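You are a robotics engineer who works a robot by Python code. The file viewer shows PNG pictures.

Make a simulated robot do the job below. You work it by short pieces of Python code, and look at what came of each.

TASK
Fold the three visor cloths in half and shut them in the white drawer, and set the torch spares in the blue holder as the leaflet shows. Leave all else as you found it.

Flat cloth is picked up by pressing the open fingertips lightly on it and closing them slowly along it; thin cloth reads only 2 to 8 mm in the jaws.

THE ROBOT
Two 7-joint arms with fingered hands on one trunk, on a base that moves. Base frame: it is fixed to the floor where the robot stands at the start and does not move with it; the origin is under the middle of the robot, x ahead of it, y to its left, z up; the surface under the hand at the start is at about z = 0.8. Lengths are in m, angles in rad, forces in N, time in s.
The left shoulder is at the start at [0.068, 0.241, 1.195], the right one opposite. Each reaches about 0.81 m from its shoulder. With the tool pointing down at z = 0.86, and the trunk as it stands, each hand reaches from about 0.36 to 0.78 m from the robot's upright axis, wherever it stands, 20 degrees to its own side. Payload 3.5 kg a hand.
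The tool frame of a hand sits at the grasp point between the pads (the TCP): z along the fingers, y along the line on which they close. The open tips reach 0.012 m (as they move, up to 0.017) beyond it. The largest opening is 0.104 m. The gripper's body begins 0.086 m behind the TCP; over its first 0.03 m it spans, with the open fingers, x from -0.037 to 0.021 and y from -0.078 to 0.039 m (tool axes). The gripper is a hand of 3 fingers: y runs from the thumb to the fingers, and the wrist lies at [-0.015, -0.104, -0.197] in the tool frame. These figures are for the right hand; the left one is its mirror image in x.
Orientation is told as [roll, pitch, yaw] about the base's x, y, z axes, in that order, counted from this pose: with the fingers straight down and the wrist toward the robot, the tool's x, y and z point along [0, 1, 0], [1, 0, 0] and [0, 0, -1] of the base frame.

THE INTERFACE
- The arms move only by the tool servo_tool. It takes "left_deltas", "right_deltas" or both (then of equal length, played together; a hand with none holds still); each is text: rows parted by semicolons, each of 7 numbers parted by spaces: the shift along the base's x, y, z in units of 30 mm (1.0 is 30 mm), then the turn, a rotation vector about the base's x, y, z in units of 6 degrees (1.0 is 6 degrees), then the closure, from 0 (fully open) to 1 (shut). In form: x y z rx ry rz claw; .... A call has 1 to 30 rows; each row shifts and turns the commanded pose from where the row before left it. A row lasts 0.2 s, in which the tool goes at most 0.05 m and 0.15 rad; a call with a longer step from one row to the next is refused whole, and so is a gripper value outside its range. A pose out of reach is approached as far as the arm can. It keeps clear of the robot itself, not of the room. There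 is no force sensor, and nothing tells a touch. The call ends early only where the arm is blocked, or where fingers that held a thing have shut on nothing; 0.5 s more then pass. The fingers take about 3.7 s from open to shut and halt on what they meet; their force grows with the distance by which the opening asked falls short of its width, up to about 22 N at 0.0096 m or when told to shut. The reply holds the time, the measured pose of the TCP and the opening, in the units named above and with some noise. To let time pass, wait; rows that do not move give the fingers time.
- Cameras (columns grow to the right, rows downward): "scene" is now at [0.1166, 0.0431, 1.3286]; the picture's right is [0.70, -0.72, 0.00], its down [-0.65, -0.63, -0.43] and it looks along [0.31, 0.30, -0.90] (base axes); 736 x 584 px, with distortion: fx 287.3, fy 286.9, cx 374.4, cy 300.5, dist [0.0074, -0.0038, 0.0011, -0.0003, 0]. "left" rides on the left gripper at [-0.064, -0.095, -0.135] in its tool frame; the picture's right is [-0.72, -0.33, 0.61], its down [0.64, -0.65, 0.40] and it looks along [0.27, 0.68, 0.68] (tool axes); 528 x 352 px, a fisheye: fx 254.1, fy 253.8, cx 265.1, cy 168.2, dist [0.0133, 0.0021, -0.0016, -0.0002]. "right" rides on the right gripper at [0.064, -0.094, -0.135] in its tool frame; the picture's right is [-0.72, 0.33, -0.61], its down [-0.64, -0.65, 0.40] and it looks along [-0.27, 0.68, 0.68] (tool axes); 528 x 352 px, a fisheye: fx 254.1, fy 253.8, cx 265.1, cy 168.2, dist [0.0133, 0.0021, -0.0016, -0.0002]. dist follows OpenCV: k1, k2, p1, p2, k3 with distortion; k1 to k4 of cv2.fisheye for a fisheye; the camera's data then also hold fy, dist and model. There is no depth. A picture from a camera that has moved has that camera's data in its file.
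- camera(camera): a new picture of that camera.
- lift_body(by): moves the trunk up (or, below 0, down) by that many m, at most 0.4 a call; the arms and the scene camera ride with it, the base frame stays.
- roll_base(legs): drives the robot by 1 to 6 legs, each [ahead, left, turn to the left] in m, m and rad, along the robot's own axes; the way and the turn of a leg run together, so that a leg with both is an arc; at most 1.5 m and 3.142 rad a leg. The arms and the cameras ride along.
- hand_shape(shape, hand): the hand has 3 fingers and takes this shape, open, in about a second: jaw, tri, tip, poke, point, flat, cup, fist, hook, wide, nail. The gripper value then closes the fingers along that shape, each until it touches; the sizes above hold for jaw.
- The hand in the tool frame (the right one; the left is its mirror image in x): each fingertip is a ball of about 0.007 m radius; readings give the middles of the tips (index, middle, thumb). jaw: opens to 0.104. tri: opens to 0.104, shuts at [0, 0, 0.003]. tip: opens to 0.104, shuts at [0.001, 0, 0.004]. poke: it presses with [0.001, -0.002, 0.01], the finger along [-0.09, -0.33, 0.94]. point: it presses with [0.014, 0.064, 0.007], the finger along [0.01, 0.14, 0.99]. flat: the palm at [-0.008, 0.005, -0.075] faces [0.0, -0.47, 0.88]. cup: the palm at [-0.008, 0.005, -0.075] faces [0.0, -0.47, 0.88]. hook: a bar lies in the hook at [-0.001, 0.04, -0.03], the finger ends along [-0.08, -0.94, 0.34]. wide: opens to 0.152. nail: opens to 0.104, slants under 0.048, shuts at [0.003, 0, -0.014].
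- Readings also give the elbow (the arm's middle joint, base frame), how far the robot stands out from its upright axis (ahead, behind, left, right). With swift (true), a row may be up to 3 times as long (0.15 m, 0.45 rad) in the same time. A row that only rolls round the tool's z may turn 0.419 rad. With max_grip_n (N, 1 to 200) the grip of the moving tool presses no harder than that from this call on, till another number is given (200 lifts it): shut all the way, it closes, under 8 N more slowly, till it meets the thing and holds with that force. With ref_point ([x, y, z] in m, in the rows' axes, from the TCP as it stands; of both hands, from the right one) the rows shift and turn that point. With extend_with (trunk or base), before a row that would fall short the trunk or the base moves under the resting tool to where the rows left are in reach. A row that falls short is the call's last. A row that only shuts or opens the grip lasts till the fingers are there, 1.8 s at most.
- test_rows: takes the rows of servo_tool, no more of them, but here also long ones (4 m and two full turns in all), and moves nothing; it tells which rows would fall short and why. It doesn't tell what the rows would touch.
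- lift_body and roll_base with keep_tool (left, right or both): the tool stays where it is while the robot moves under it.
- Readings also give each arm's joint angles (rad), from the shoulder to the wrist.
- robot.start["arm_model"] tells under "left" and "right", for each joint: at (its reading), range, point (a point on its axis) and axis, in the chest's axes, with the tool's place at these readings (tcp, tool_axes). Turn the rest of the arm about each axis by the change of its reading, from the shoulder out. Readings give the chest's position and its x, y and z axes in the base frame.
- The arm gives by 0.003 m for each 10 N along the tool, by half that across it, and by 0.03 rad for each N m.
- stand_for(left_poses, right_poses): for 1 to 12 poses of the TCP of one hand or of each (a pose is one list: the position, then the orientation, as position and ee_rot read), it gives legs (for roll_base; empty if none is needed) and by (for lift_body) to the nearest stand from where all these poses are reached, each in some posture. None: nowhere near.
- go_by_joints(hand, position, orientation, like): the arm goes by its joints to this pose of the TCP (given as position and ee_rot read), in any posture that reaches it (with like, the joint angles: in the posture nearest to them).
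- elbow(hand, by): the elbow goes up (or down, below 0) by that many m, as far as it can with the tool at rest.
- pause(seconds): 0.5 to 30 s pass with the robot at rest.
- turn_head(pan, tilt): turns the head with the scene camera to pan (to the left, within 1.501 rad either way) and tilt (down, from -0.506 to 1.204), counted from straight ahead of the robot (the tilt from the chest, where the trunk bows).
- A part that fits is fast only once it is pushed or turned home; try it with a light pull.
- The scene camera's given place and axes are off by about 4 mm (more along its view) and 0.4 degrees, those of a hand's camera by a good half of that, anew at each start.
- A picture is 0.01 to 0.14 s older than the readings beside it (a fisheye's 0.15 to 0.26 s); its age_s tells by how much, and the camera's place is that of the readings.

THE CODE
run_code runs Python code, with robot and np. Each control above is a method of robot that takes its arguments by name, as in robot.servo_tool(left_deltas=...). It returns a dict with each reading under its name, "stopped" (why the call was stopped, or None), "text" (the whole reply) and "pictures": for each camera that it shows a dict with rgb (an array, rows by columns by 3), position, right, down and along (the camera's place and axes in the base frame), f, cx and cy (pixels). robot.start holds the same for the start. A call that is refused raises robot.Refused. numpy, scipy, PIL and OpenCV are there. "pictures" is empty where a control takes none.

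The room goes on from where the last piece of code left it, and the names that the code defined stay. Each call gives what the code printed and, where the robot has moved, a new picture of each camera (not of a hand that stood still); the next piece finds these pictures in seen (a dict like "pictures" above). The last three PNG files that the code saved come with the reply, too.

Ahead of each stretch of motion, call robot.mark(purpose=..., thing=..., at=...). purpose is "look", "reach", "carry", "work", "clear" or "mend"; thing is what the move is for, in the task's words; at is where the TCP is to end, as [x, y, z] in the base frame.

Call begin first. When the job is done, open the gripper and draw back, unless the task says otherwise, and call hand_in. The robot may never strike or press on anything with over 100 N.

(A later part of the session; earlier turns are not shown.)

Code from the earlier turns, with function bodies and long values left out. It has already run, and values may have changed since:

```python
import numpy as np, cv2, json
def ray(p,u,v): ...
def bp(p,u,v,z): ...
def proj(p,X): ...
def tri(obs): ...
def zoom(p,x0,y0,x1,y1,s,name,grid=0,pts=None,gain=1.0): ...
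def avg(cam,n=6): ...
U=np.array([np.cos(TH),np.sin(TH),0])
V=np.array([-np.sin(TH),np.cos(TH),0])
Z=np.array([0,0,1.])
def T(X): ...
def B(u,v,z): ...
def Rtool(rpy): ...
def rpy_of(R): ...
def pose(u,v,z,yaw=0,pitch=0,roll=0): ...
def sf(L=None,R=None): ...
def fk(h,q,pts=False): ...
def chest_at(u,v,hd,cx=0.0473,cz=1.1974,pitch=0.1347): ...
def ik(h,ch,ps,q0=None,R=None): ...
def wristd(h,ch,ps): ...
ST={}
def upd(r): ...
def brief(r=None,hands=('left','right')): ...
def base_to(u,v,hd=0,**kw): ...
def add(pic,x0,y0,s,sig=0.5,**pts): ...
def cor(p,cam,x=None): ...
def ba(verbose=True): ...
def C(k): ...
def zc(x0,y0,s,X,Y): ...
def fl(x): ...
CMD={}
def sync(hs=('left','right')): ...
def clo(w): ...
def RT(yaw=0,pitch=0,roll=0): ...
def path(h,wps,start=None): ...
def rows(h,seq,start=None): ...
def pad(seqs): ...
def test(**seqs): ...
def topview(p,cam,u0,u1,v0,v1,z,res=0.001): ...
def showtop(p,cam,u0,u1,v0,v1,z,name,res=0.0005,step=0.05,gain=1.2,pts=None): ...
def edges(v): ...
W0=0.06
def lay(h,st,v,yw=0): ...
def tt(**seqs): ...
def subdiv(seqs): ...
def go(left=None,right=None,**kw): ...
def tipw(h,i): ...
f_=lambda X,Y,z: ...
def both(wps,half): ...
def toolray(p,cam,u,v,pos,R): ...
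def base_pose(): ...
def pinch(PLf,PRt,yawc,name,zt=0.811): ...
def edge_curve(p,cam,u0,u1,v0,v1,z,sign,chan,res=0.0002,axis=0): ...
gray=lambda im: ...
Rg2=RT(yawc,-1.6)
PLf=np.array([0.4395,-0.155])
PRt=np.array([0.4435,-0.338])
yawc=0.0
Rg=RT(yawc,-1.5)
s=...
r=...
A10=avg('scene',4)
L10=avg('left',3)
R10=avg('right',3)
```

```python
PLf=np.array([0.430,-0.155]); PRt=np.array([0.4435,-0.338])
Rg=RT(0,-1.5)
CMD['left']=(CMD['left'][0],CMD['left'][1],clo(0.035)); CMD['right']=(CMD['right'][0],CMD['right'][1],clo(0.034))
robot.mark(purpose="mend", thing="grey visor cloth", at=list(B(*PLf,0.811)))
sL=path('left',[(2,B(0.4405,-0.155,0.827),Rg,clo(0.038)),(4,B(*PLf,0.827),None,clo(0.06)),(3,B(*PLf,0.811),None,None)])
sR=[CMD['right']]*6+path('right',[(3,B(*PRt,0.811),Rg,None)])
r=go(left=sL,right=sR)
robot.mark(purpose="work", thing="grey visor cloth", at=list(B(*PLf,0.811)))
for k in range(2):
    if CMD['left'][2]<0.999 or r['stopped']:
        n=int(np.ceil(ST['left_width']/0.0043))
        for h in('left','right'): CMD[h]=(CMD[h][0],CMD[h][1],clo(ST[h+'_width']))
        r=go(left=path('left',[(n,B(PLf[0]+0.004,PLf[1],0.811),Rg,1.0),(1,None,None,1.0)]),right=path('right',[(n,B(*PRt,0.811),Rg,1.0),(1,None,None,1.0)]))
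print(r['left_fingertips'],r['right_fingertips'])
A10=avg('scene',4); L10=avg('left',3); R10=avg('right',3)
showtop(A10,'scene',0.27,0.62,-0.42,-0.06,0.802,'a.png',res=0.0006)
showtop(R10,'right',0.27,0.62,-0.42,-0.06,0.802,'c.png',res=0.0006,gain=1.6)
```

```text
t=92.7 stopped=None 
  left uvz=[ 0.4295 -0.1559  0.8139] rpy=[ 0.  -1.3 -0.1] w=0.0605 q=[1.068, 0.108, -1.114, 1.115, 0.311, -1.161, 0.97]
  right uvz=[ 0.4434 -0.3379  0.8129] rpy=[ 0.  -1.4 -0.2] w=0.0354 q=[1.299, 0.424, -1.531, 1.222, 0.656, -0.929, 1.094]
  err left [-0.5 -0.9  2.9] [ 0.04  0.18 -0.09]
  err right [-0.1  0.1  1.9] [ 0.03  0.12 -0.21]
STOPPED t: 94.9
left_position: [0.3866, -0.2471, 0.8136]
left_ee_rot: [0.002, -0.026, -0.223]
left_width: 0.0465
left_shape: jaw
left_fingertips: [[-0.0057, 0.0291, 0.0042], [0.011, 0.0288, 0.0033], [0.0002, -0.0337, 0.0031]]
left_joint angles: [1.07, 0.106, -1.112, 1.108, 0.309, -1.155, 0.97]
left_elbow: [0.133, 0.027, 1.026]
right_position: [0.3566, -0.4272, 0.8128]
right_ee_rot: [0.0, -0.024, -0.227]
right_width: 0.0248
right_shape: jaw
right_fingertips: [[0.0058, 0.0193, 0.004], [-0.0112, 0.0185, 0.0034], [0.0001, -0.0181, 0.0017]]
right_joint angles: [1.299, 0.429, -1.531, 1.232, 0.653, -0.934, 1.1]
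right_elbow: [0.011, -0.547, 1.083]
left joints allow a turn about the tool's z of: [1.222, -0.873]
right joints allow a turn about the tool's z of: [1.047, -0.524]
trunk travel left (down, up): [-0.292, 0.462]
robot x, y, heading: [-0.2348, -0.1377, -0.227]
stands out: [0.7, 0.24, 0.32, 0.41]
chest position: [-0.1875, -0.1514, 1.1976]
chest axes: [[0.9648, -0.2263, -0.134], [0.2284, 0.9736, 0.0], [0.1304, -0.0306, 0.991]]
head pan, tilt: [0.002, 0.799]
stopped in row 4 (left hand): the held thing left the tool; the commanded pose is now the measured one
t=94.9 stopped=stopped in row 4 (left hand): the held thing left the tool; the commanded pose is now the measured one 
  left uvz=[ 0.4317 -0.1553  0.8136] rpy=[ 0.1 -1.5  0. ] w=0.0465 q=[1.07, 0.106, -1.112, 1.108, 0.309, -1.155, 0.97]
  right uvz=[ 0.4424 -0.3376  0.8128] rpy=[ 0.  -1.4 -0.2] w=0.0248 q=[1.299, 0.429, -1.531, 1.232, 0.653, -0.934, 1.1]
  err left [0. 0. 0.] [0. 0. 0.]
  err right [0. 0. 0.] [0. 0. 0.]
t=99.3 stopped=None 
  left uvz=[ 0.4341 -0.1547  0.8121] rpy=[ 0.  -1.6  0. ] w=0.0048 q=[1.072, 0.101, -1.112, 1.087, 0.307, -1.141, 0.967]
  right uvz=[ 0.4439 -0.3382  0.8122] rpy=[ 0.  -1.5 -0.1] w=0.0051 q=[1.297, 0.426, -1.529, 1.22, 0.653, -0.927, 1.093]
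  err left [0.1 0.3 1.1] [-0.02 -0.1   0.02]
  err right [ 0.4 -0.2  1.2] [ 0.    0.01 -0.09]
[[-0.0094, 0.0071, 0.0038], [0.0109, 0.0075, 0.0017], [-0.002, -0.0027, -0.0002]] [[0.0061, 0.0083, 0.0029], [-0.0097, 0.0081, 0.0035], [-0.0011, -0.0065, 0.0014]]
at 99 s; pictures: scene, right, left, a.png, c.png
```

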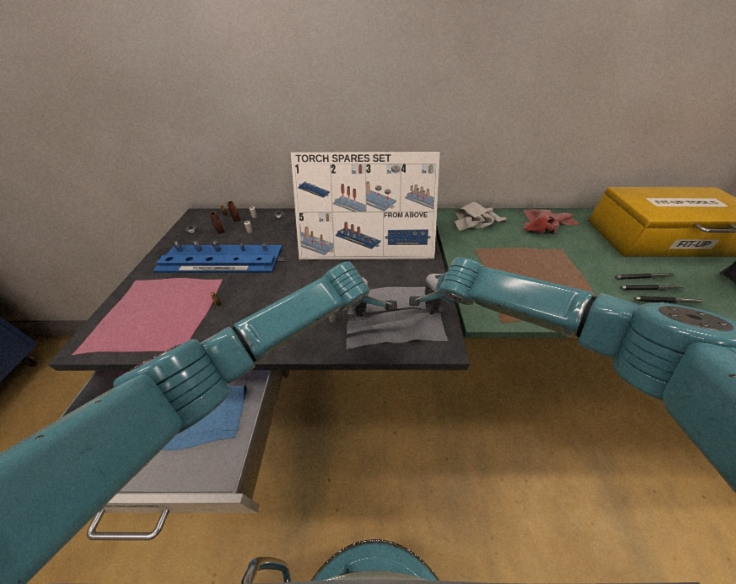

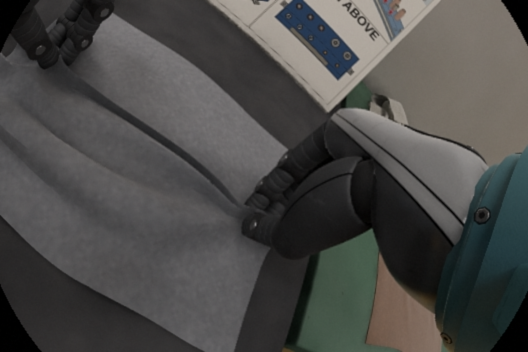

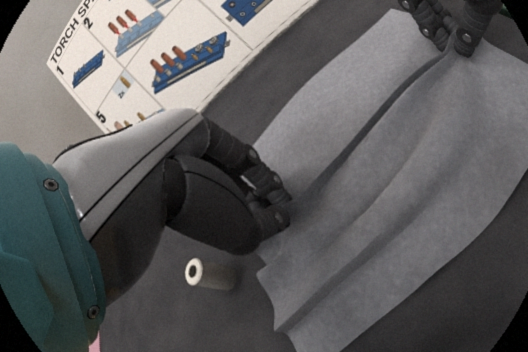

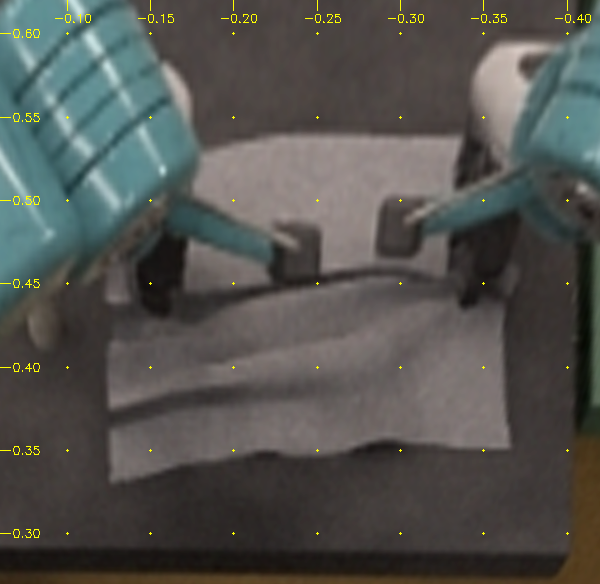

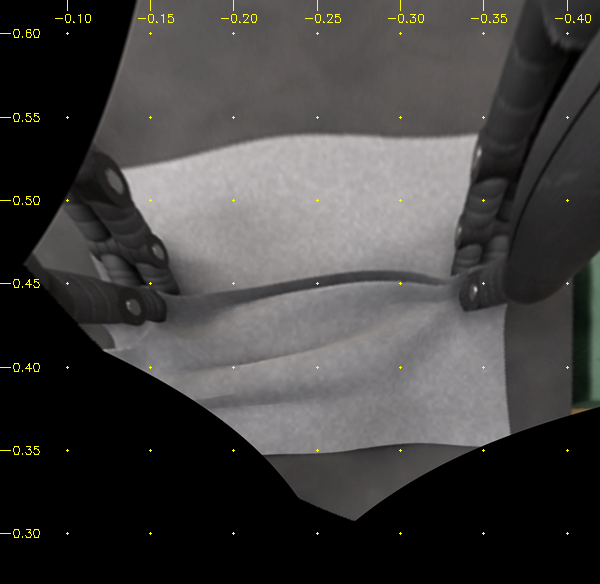

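```python
robot.mark(purpose="mend", thing="grey visor cloth", at=list(B(0.434,-0.155,0.811)))
o=(CMD['left'][0],CMD['left'][1],clo(0.008))
sL=path('left',[(3,B(0.432,-0.155,0.817),RT(0,0),clo(0.018)),(3,B(0.427,-0.155,0.824),RT(0,-1),clo(0.03)),(2,B(0.423,-0.155,0.822),RT(0,-4),clo(0.034)),(3,B(0.423,-0.155,0.8118),RT(0,-5.5),None)],o)
r=go(left=sL); print([T(tipw('left',i)) for i in range(3)])
R10=avg('right',3); showtop(R10,'right',0.27,0.62,-0.42,-0.06,0.802,'c.png',res=0.0006,gain=1.6)
```

```text
t=102.1 stopped=None 
  left uvz=[ 0.4224 -0.1559  0.8157] rpy=[-0.2 -5.3 -0.1] w=0.0329 q=[1.023, 0.148, -1.122, 1.225, 0.218, -1.168, 1.038]
  err left [-0.6 -0.9  3.9] [-0.12  0.26 -0.11]
[array([ 0.4466, -0.1619,  0.8141]), array([ 0.4466, -0.145 ,  0.8136]), array([ 0.3974, -0.155 ,  0.8103])]
at 102 s; pictures: scene, left, c.png
```

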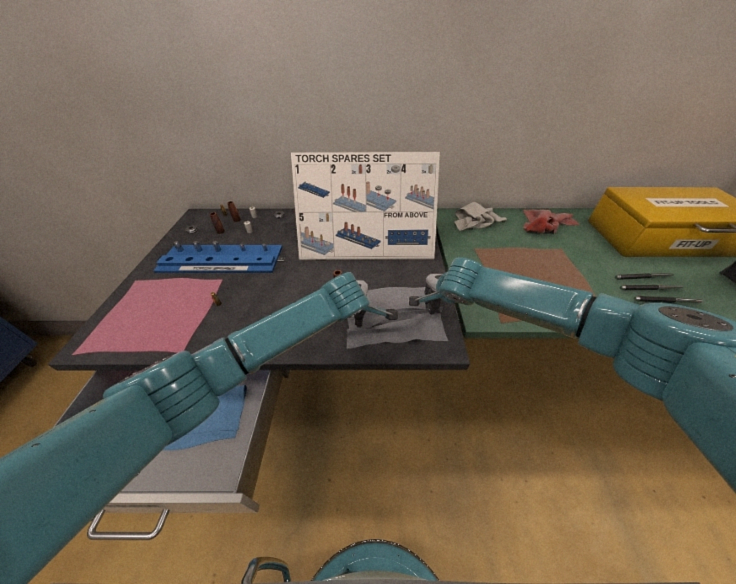

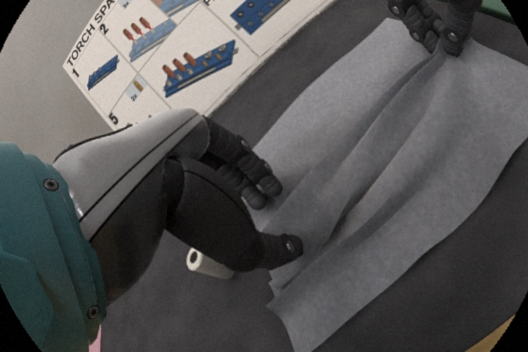

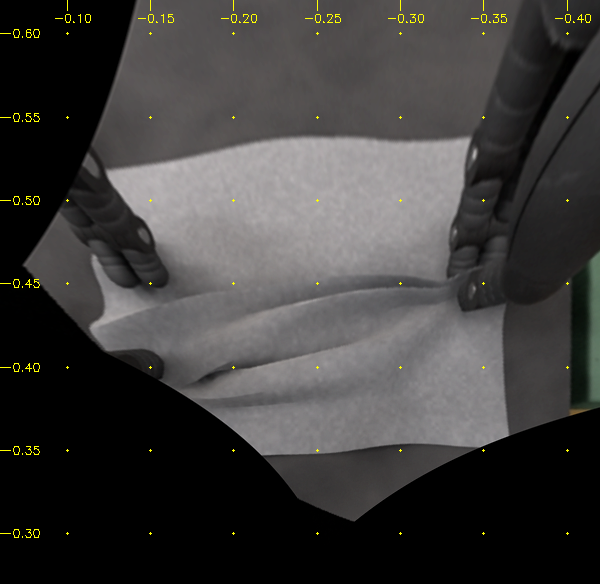

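```python
robot.mark(purpose="work", thing="grey visor cloth", at=list(B(0.431,-0.155,0.811)))
for k in range(3):
    if k==0 or r['stopped']:
        n=max(2,int(np.ceil(ST['left_width']/0.004)))
        CMD['left']=(CMD['left'][0],CMD['left'][1],clo(ST['left_width']))
        r=go(left=path('left',[(n,B(0.431,-0.155,0.8112),RT(0,-3),1.0),(1,None,None,1.0)]))
print(r['left_fingertips'],r['right_fingertips'])
A10=avg('scene',3); R10=avg('right',3)
showtop(A10,'scene',0.27,0.62,-0.42,-0.06,0.802,'a.png',res=0.0006)
showtop(R10,'right',0.27,0.62,-0.42,-0.06,0.802,'c.png',res=0.0006,gain=1.6)
```

```text
t=104.6 stopped=None 
  left uvz=[ 0.4301 -0.1563  0.8146] rpy=[-0.3 -3.1 -0.1] w=0.0076 q=[1.051, 0.117, -1.108, 1.143, 0.271, -1.148, 0.99]
  err left [-0.9 -1.3  3.4] [-0.3  -0.03 -0.11]
[[-0.0058, 0.0028, 0.005], [0.0114, -0.0004, 0.0053], [0.0, -0.027, 0.0026]] [[0.0061, 0.0083, 0.0029], [-0.0097, 0.0081, 0.0035], [-0.0011, -0.0065, 0.0014]]
at 105 s; pictures: scene, left, a.png, c.png
```

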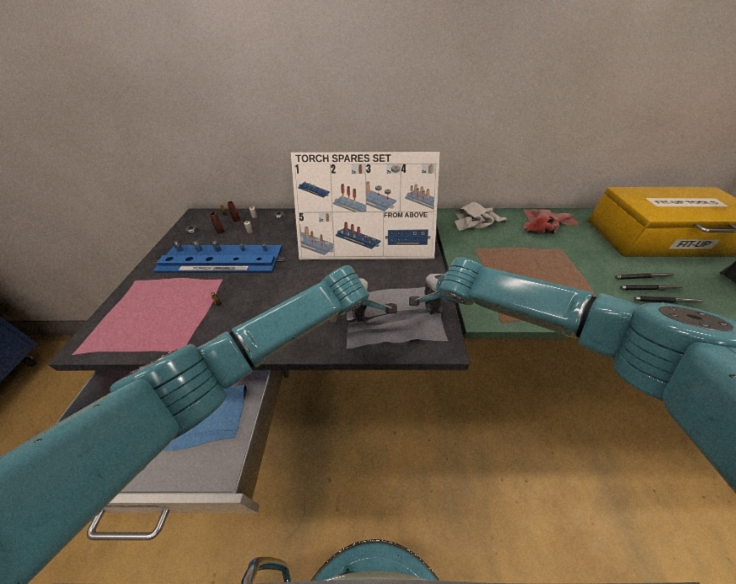

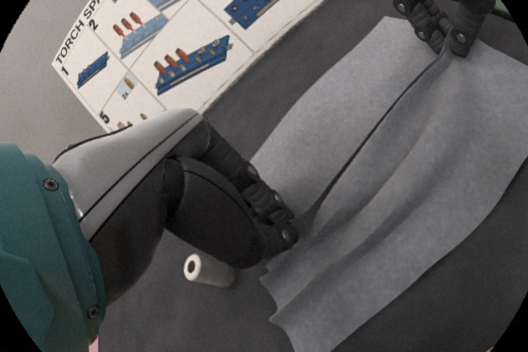

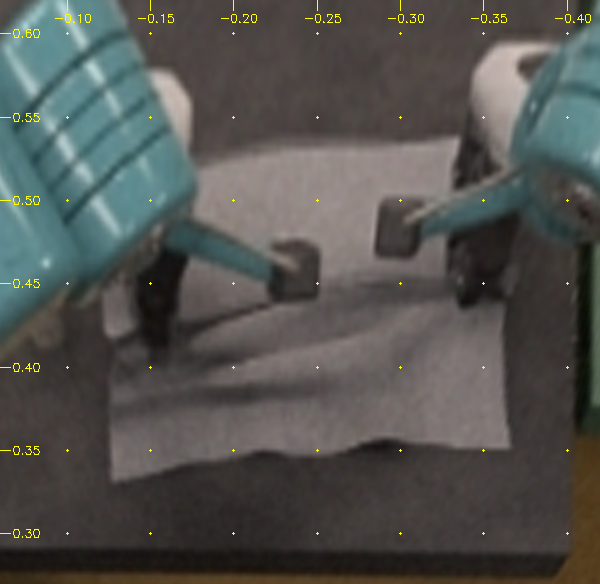

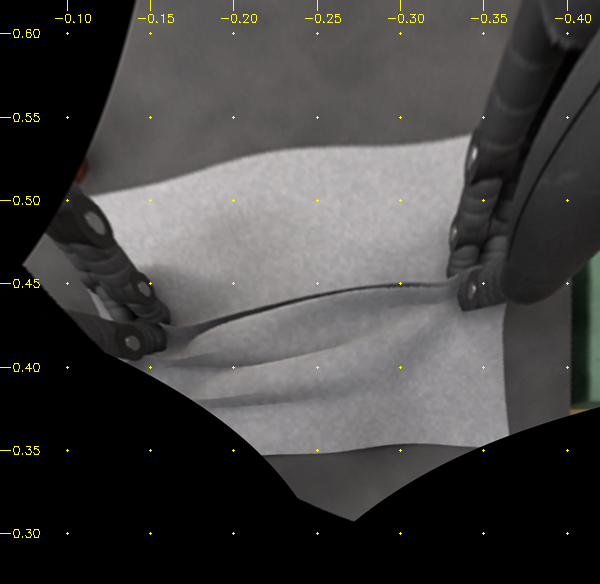

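```python
robot.mark(purpose="work", thing="grey visor cloth", at=list(B(0.40,-0.155,0.945)))
sL=path('left',[(3,B(0.431,-0.156,0.8165),RT(0,-2),1.0),(3,B(0.434,-0.156,0.835),RT(0,-1),None),(8,B(0.425,-0.155,0.945),RT(0,0),None)])
sR=path('right',[(3,B(0.4435,-0.338,0.814),None,1.0),(3,B(0.441,-0.338,0.835),RT(0,-1),None),(8,B(0.42,-0.339,0.945),RT(0,0),None)])
r=go(left=sL,right=sR); print(r['left_fingertips'],r['right_fingertips'])
zoom(r['pictures']['scene'],310,230,480,350,7,'a.png',gain=1.5,grid=20)
```

```text
t=108.6 stopped=None 
  left uvz=[ 0.4253 -0.1549  0.9444] rpy=[-0.1 -0.2 -0.2] w=0.0000 q=[1.232, 0.152, -1.011, 1.346, 0.457, -1.485, 0.908]
  right uvz=[ 0.4205 -0.3393  0.9447] rpy=[-0.1  0.3 -0.2] w=0.0046 q=[1.497, 0.553, -1.44, 1.536, 0.846, -1.236, 1.056]
  err left [ 0.3  0.1 -0.6] [-0.15 -0.14 -0.21]
  err right [ 0.5 -0.3 -0.3] [-0.05  0.3  -0.21]
[[-0.0059, -0.0025, 0.0012], [0.011, -0.0061, 0.0018], [-0.0011, -0.0139, 0.0016]] [[0.0061, 0.0083, 0.0029], [-0.0111, 0.0085, 0.0034], [-0.0011, -0.0065, 0.0014]]
Traceback (most recent call last):
  File "code52", line 6, in <module>
    zoom(r['pictures']['scene'],310,230,480,350,7,'a.png',gain=1.5,grid=20)
         ~~~~~~~~~~~~~^^^^^^^^^
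KeyError: 'scene'
at 109 s; pictures: scene, right, left
```

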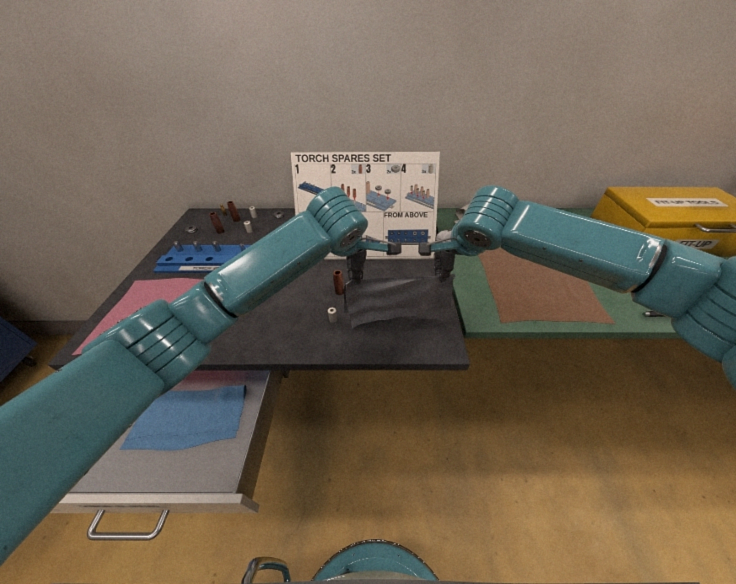

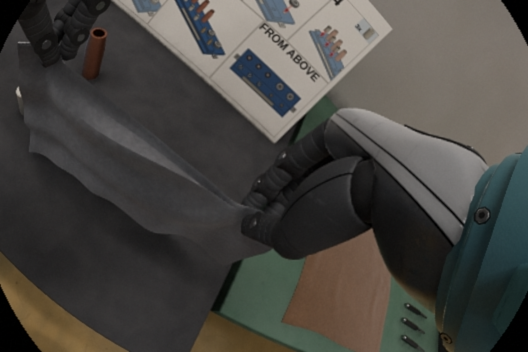

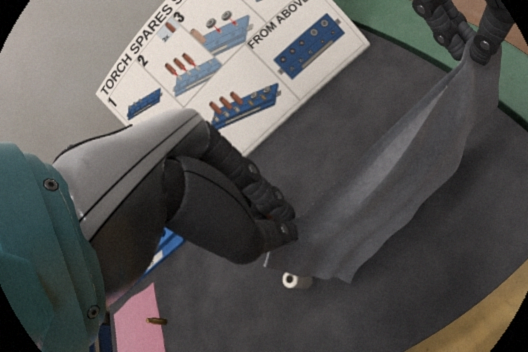

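```python
zoom(seen['scene'],310,240,480,350,7,'a.png',gain=2.2,grid=20)
zoom(seen['left'],230,0,528,320,3.3,'b.png',gain=1.9)
zoom(seen['right'],0,0,320,300,3.3,'c.png',gain=2.4)
```

```text
at 109 s; pictures: a.png, b.png, c.png
```

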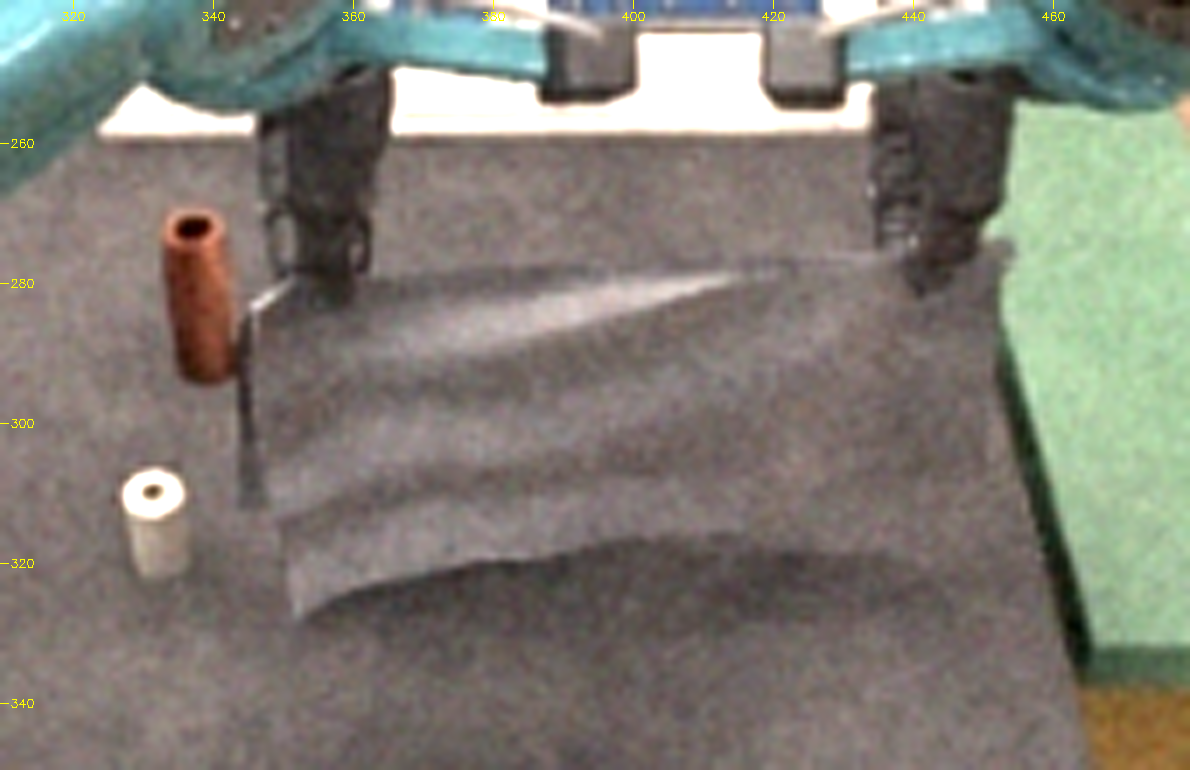

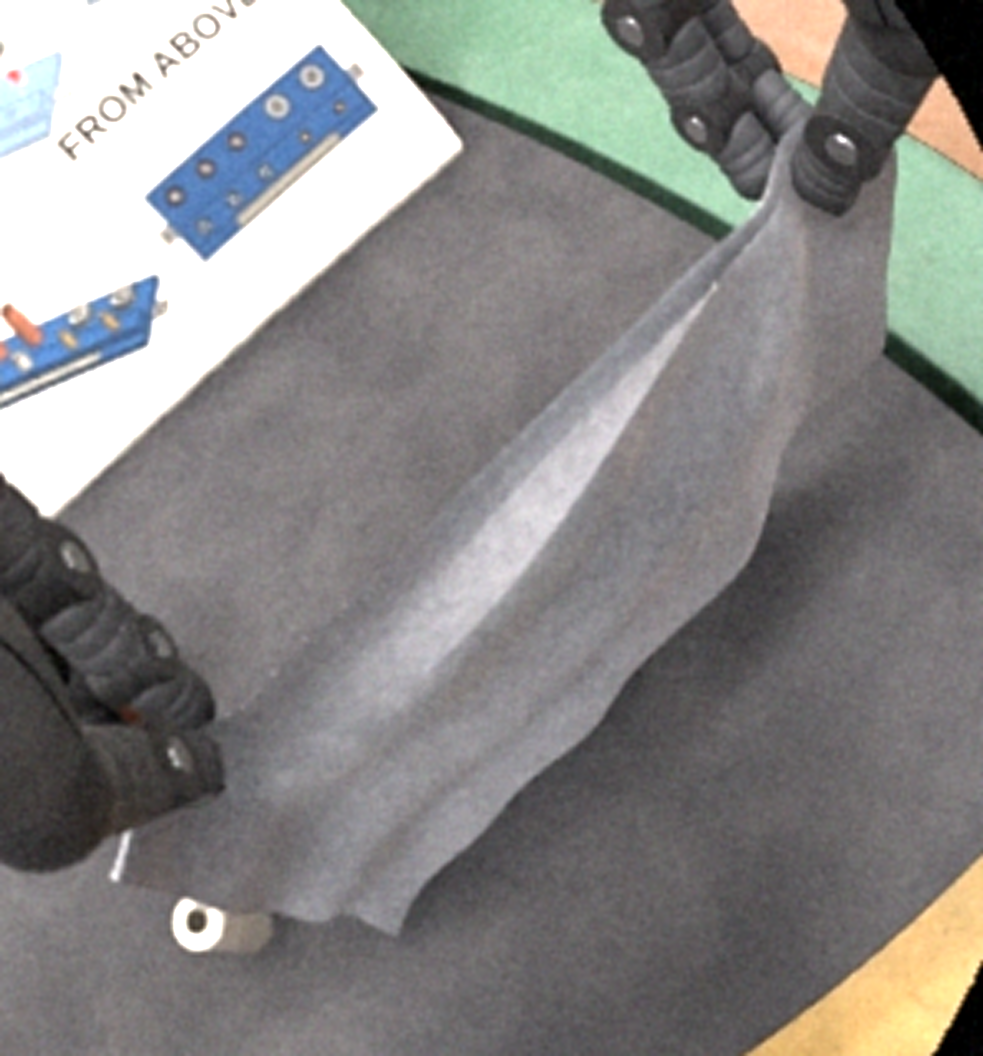

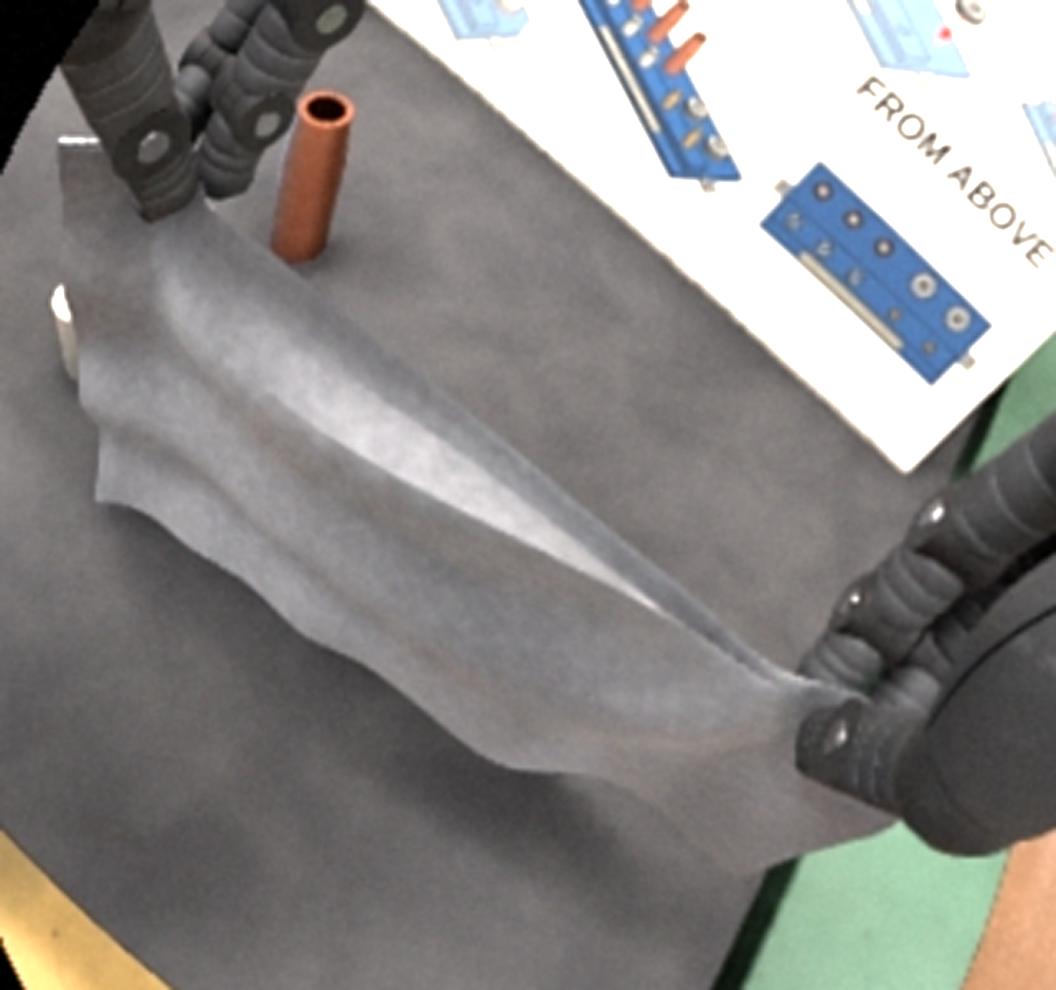

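```python
sc,lc,rc=[cor(seen[k],k) for k in('scene','left','right')]
def tr(*o):
    X,res=tri(list(o)); print(T(X),res); return X
a=tr((sc,*zc(310,240,7,297,620)),(lc,*zc(230,0,3.3,399,937)),(rc,*zc(0,0,3.3,96,500)))
b=tr((lc,*zc(230,0,3.3,885,350)),(rc,*zc(0,0,3.3,752,872)))
c_=tr((sc,*zc(310,240,7,245,315)),(lc,*zc(230,0,3.3,112,880)),(rc,*zc(0,0,3.3,58,142)))
for u in(0.41,0.42,0.43,0.44):
    d=ray(sc,*zc(310,240,7,240,508)); o=sc['position']; print(T(o+d*(u-o@U)/(d@U)))
print([T(tipw(h,i)) for h in('left','right') for i in range(3)])
```

```text
[ 0.3877 -0.1384  0.8065] [array([ 0., -0.]), array([-0.6, -0.3]), array([-0.3,  0.7])]
[ 0.4202 -0.381   0.8399] [array([-1.3, -1.8]), array([-1.4,  1.6])]
[ 0.3993 -0.1295  0.9411] [array([-0.1, -0.3]), array([0.2, 0.8]), array([0.4, 0.5])]
[ 0.41   -0.1197  0.8402]
[ 0.42   -0.1182  0.829 ]
[ 0.43   -0.1168  0.8178]
[ 0.44   -0.1153  0.8066]
[array([ 0.4228, -0.1608,  0.9432]), array([ 0.4192, -0.1439,  0.9426]), array([ 0.4114, -0.156 ,  0.9428]), array([ 0.4288, -0.3332,  0.9417]), array([ 0.429 , -0.3504,  0.9413]), array([ 0.414 , -0.3403,  0.9433])]
at 109 s; pictures: none, as the robot has not moved
```

```python
robot.mark(purpose="carry", thing="grey visor cloth", at=list(B(0.238,0.342,0.697)))
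sL=path('left',[(3,B(0.38,-0.153,0.958),RT(0,2),None),(6,B(0.209,-0.135,0.94),RT(-0.5,10),None)])
sR=path('right',[(3,B(0.373,-0.337,0.958),RT(0,2),None),(6,B(0.20,-0.319,0.94),RT(-0.5,10),None)])
t=tt(left=sL,right=sR); print(t)
if 'short' not in t:
    r=go(left=sL,right=sR)
    r=base_to(-0.203,0.283,0); sync(); brief()
    print(r['left_fingertips'],r['right_fingertips'])
```

```text
every row is in reach
t=111.6 stopped=None 
  left uvz=[ 0.2092 -0.1342  0.9386] rpy=[-0.2  9.8 -0.5] w=0.0000 q=[1.162, 0.408, -1.192, 2.182, 0.714, -1.925, 1.421]
  right uvz=[ 0.2003 -0.3193  0.9388] rpy=[-0.1 10.  -0.4] w=0.0046 q=[1.435, 0.73, -1.457, 2.328, 0.904, -1.655, 1.536]
  err left [ 0.2  0.8 -1.4] [-0.27 -0.15  0.05]
  err right [ 0.3 -0.3 -1.2] [-0.1   0.05  0.14]
base [-0.1982  0.2904  0.    ] -0.84 None
t=114.7 stopped=None 
  left uvz=[0.2091 0.3406 0.939 ] rpy=[-0.2  9.9 -0.9] w=0.0000 q=[1.161, 0.407, -1.19, 2.178, 0.716, -1.925, 1.419]
  right uvz=[0.1993 0.1561 0.9392] rpy=[-0.2 10.1 -0.8] w=0.0046 q=[1.435, 0.73, -1.457, 2.327, 0.906, -1.655, 1.534]
[[-0.0071, -0.002, 0.0019], [0.011, -0.0061, 0.0018], [-0.0011, -0.0139, 0.0016]] [[0.0061, 0.0083, 0.0029], [-0.0111, 0.0085, 0.0034], [-0.0011, -0.0065, 0.0014]]
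at 115 s; pictures: scene, right, left
```

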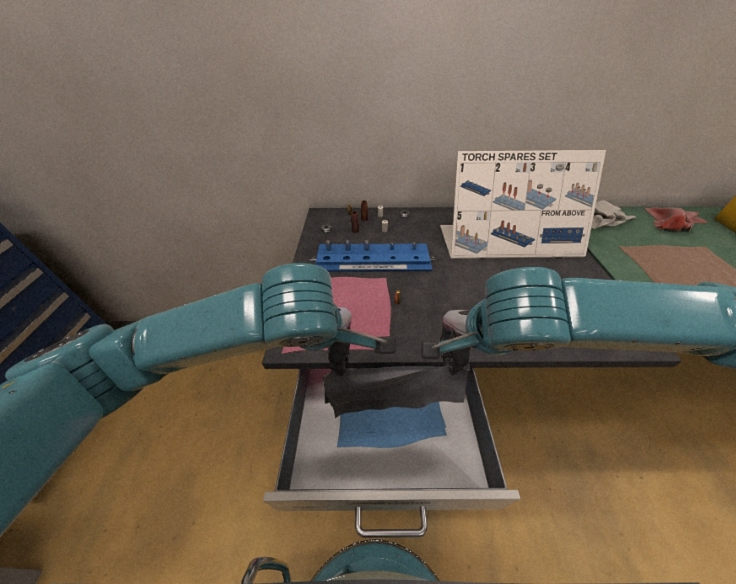

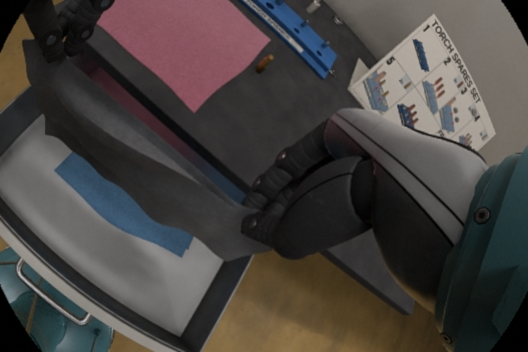

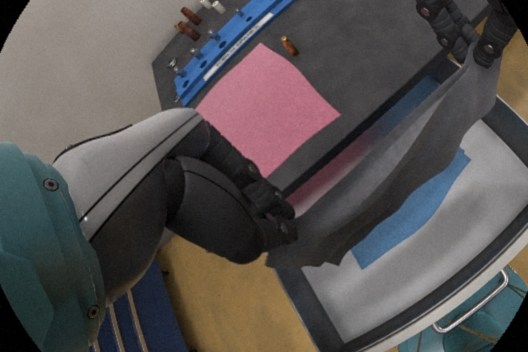

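```python
def layseq(wps,vl,vr,dl=0.0):
    return dict(left=path('left',[(n,B(u+dl,vl,z),RT(-0.75,p),None) for n,u,z,p in wps]),right=path('right',[(n,B(u,vr,z),RT(-0.75,p),None) for n,u,z,p in wps]))
wps=[(5,0.125,0.855,16),(3,0.088,0.82,22),(3,0.10,0.785,22),(2,0.125,0.765,21),(3,0.178,0.73,16),(5,0.229,0.698,10)]
s=layseq(wps,0.341,0.1565,0.009)
t=tt(**s); print(t)
if 'short' not in t:
    r=go(**s)
    R7=avg('right',3);L7=avg('left',3)
    showtop(R7,'right',0.05,0.33,0.08,0.42,0.676,'b.png',res=0.0004,gain=1.9)
    showtop(L7,'left',0.05,0.33,0.08,0.42,0.676,'c.png',res=0.0004,gain=1.5)
```

```text
every row is in reach
t=120.5 stopped=None 
  left uvz=[0.238  0.3421 0.6977] rpy=[ 0.2 10.1 -0.6] w=0.0000 q=[0.976, 0.375, -1.613, 1.6, 0.379, -1.239, 1.482]
  right uvz=[0.2289 0.1578 0.6982] rpy=[ 0.  10.1 -0.9] w=0.0046 q=[1.042, 0.581, -1.714, 1.735, 0.394, -1.138, 1.527]
  err left [ 0.   1.1 -0.3] [0.18 0.04 0.11]
  err right [-0.1  1.3  0.2] [ 0.02  0.08 -0.14]
at 121 s; pictures: scene, right, left, b.png, c.png
```

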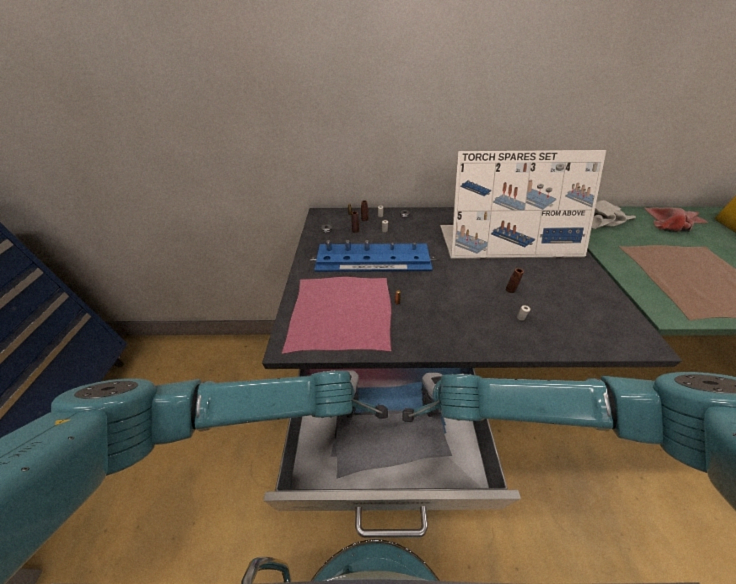

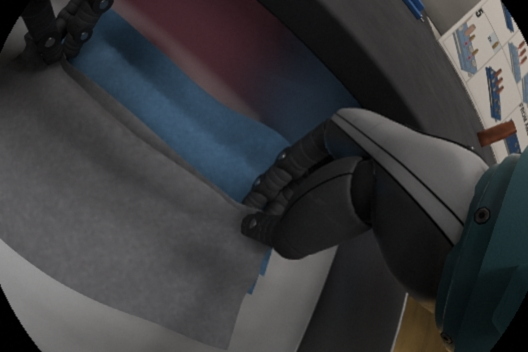

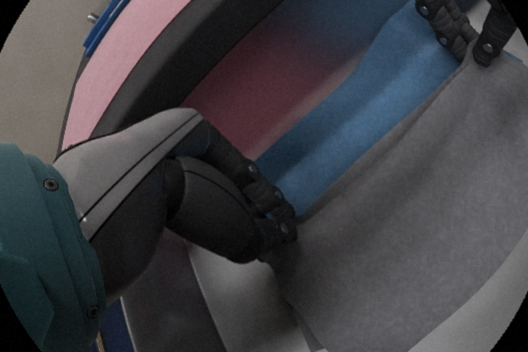

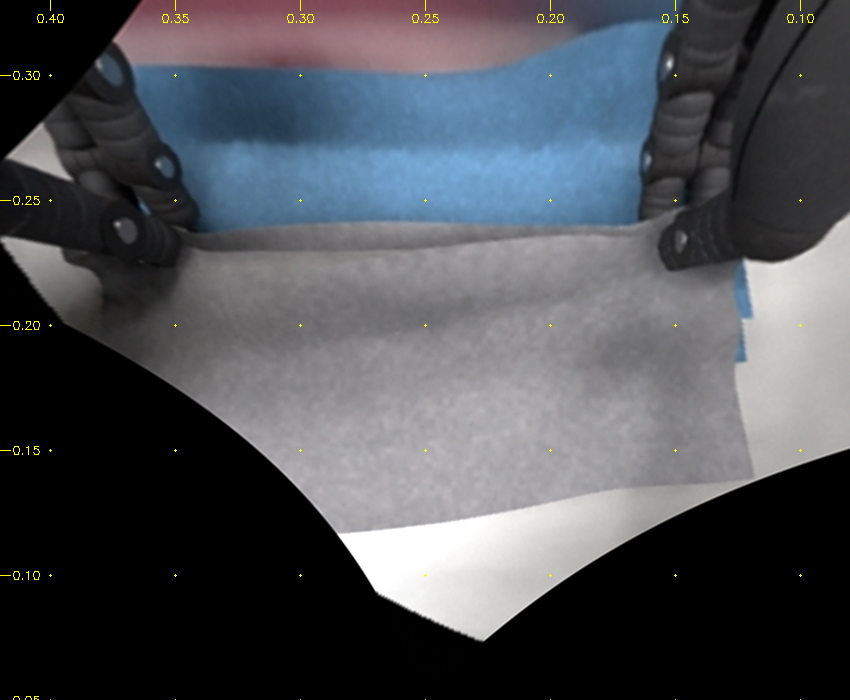

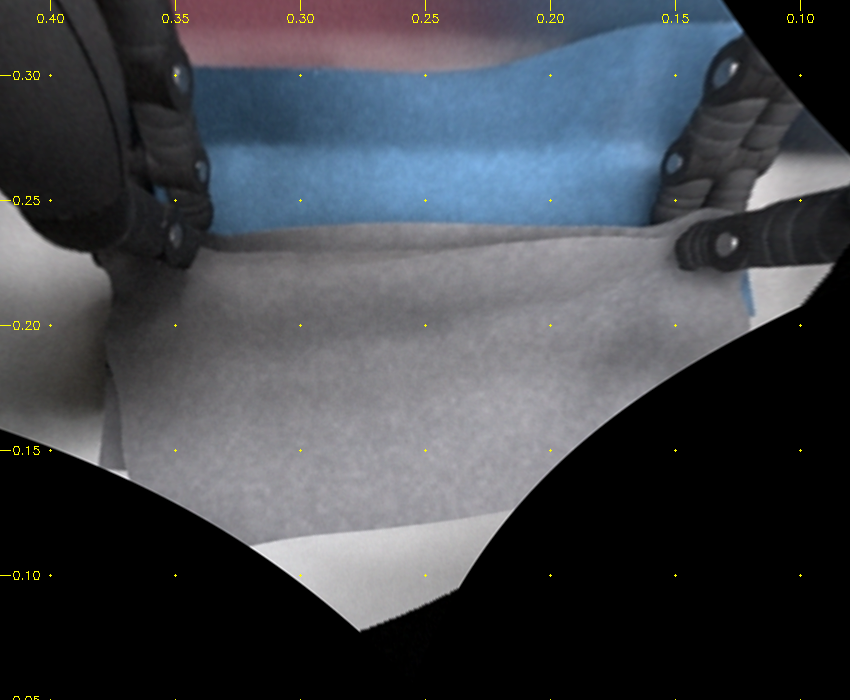

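```python
robot.mark(purpose="clear", thing="grey visor cloth", at=list(B(0.2,0.341,0.745)))
sL=path('left',[(5,B(0.24,0.341,0.699),RT(-0.75,8),clo(0.03)),(4,B(0.225,0.343,0.74),RT(-0.75,8),clo(0.03)),(6,B(0.125,0.347,0.735),RT(-10,28),clo(0.012))])
sR=path('right',[(5,B(0.229,0.1565,0.699),RT(-0.75,8),clo(0.03)),(4,B(0.22,0.153,0.74),RT(-0.75,4),clo(0.04)),(6,B(0.215,0.145,0.82),RT(-0.75,0),clo(0.045))])
t=tt(left=sL,right=sR); print(t)
if 'short' not in t:
    r=go(left=sL,right=sR)
    R7=avg('right',3);L7=avg('left',3);A7=avg('scene',6)
    showtop(R7,'right',0.05,0.33,0.08,0.42,0.676,'b.png',res=0.0004,gain=1.9)
    showtop(L7,'left',0.05,0.33,0.08,0.42,0.676,'c.png',res=0.0004,gain=1.5)
    showtop(A7,'scene',0.05,0.33,0.08,0.42,0.676,'a.png',res=0.0004,gain=1.7)
```

```text
every row is in reach
t=124.0 stopped=None 
  left uvz=[0.1252 0.3482 0.735 ] rpy=[  0.   28.  -10.1] w=0.0154 q=[0.983, 0.463, -1.599, 1.895, 0.688, -1.422, 1.344]
  right uvz=[0.2151 0.1455 0.8197] rpy=[ 0.1  0.  -0.9] w=0.0435 q=[1.155, 0.754, -1.667, 2.208, 0.312, -1.436, 1.602]
  err left [0.2 1.2 0. ] [ 0.01  0.02 -0.12]
  err right [ 0.1  0.5 -0.3] [ 0.11 -0.03 -0.14]
at 124 s; pictures: scene, right, left, b.png, c.png, a.png
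```

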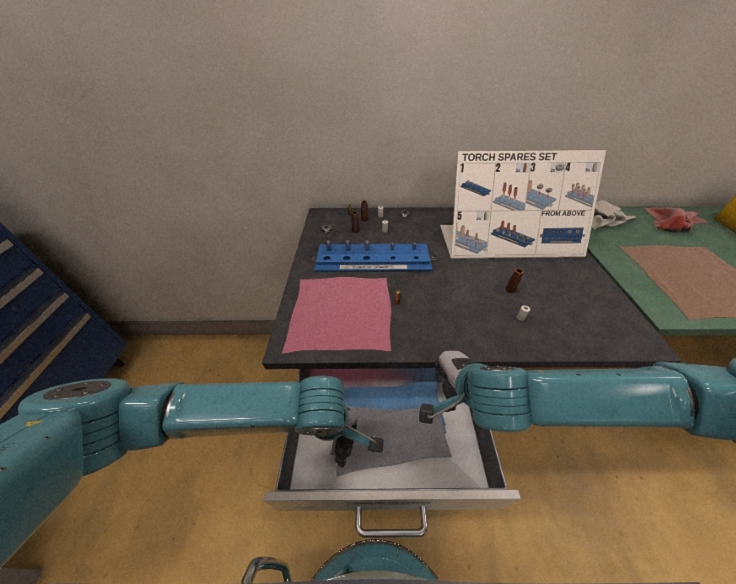

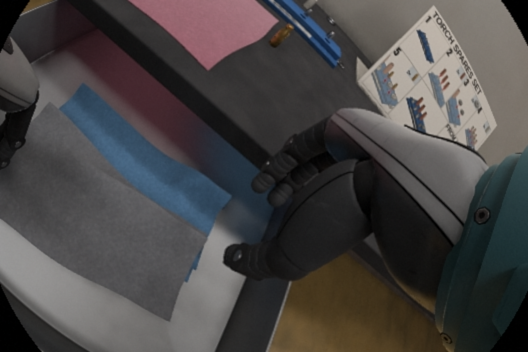

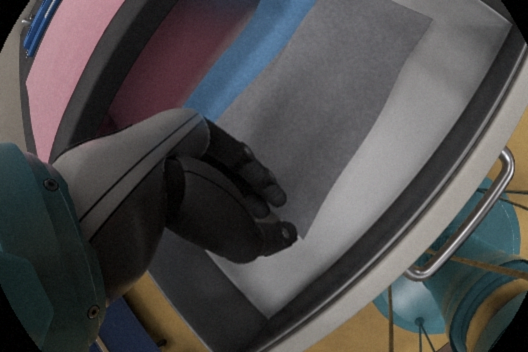

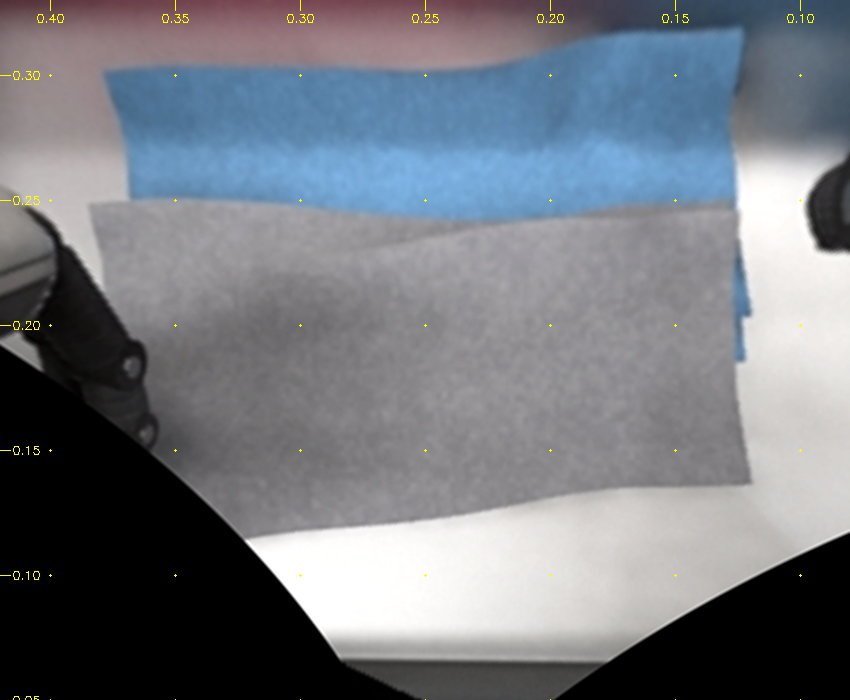

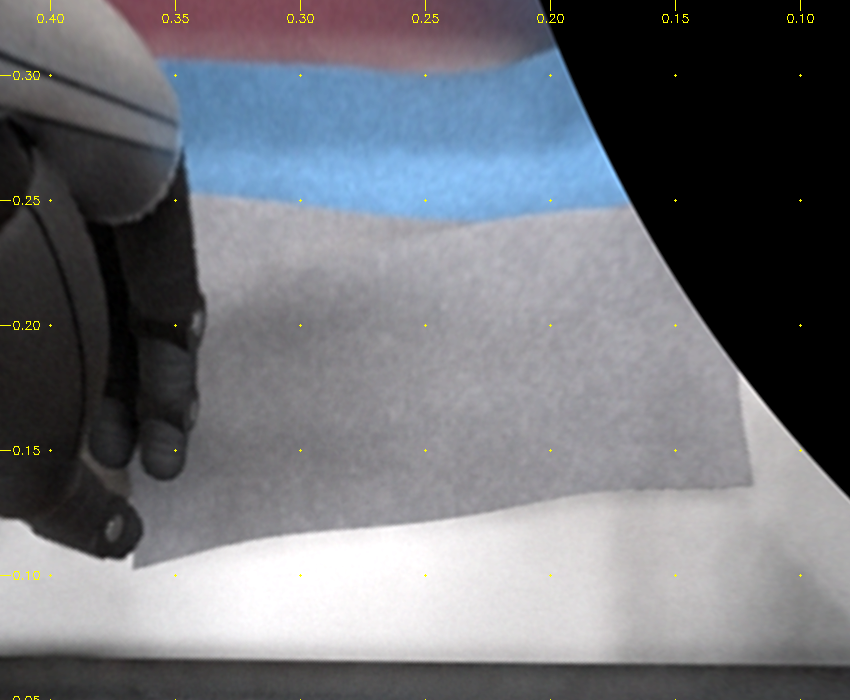

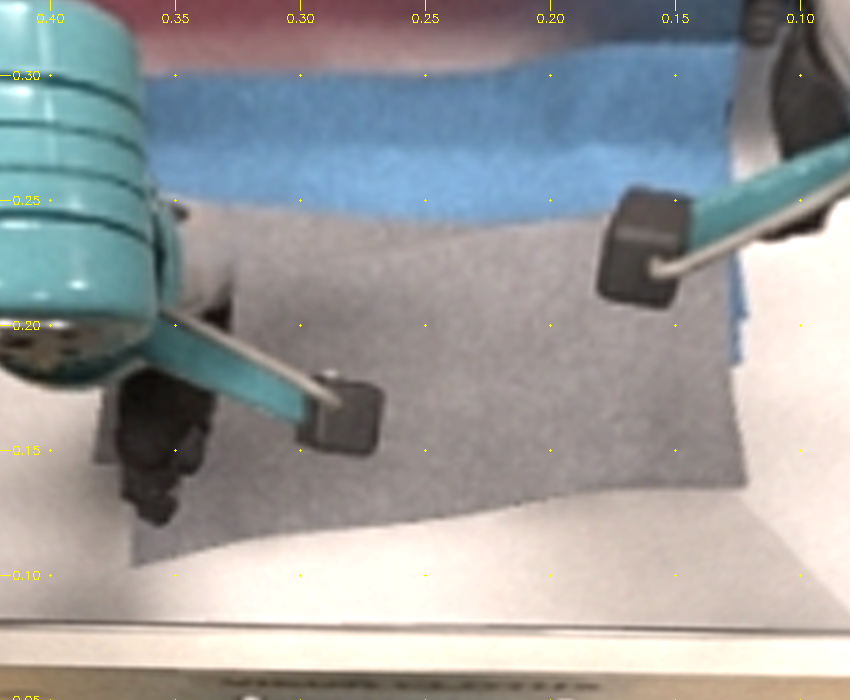

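```python
pos=np.array(ST['left_position']);Rr=Rtool(ST['left_ee_rot'])
for uv in [(296,238),(270,255),(245,263),(215,254),(185,238),(165,228),(135,280),(105,300)]:
    o,d=toolray(L7,'left',*uv,pos,Rr); print(uv,[(o+d*(x-o[0])/d[0])[1:].round(3) for x in(0.0,-0.008)])
Rp=RT(-8,33); tips=np.array(ST['left_fingertips']); off=(Rp@tips[:2].T).T; print(off@np.stack([U,V,Z]).T)
m=off.mean(0); zoff=off[:,2].min()
def tcp_for(u,v,ztip): q=B(u,v,ztip)-m; q[2]=ztip-zoff; return q
a0=tcp_for(0.119,0.346,0.682); print(T(a0), 'panel corner in tool',(Rp.T@(B(0.064,0.35,0.769)-a0)).round(3))
sL=path('left',[(3,tcp_for(0.119,0.346,0.692),Rp,None),(3,tcp_for(0.119,0.346,0.6808),None,None)])
print(tt(left=sL))
```

```text
(296, 238) [array([-0.015,  0.016]), array([-0.025, -0.003])]
(270, 255) [array([-0.037, -0.027]), array([-0.044, -0.041])]
(245, 263) [array([-0.045, -0.051]), array([-0.052, -0.062])]
(215, 254) [array([-0.044, -0.068]), array([-0.051, -0.077])]
(185, 238) [array([-0.04 , -0.083]), array([-0.047, -0.089])]
(165, 228) [array([-0.039, -0.092]), array([-0.046, -0.097])]
(135, 280) [array([-0.062, -0.105]), array([-0.066, -0.109])]
(105, 300) [array([-0.07 , -0.114]), array([-0.073, -0.117])]
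[[ 0.00756268 -0.00712183 -0.00860728]
 [ 0.01221705  0.00969406 -0.01043834]]
[0.1091 0.3447 0.6924] panel corner in tool [-0.001 -0.08  -0.039]
every row is in reach
at 124 s; pictures: scene
```

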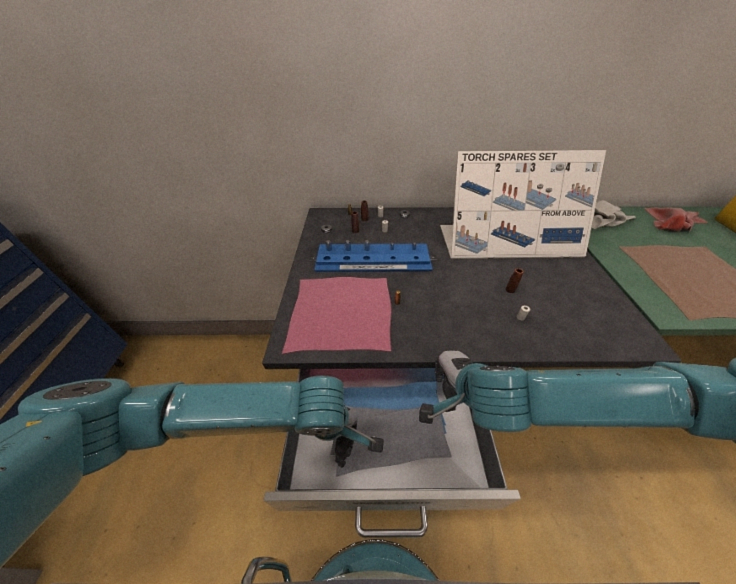

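```python
robot.mark(purpose="mend", thing="grey visor cloth", at=list(tcp_for(0.139,0.349,0.681)))
sL=path('left',[(3,tcp_for(0.116,0.346,0.692),Rp,None),(3,tcp_for(0.116,0.346,0.6808),None,None)])
r=go(left=sL)
e=ST['left_position'][2]-CMD['left'][0][2]
dz=0.0 if e>0.0006 else -0.002
r=go(left=path('left',[(1,tcp_for(0.1165,0.346,0.6808+dz),None,None),(7,tcp_for(0.139,0.349,0.6808+dz),None,None)]))
R7=avg('right',3);L7=avg('left',3);A7=avg('scene',6)
showtop(L7,'left',0.05,0.33,0.08,0.42,0.676,'c.png',res=0.0004,gain=1.5)
showtop(A7,'scene',0.05,0.33,0.08,0.42,0.676,'a.png',res=0.0004,gain=1.7)
```

```text
t=125.5 stopped=None 
  left uvz=[0.1075 0.3456 0.6927] rpy=[ 0.  32.7 -8.1] w=0.0113 q=[0.908, 0.415, -1.611, 1.752, 0.702, -1.358, 1.321]
  err left [1.4 0.9 1.5] [-0.1  -0.27 -0.11]
t=127.5 stopped=None 
  left uvz=[0.1296 0.3477 0.6937] rpy=[-0.1 32.6 -8.2] w=0.0113 q=[0.948, 0.408, -1.607, 1.691, 0.75, -1.325, 1.274]
  err left [0.5 0.  2.5] [-0.23 -0.34 -0.11]
at 128 s; pictures: scene, left, c.png, a.png
```

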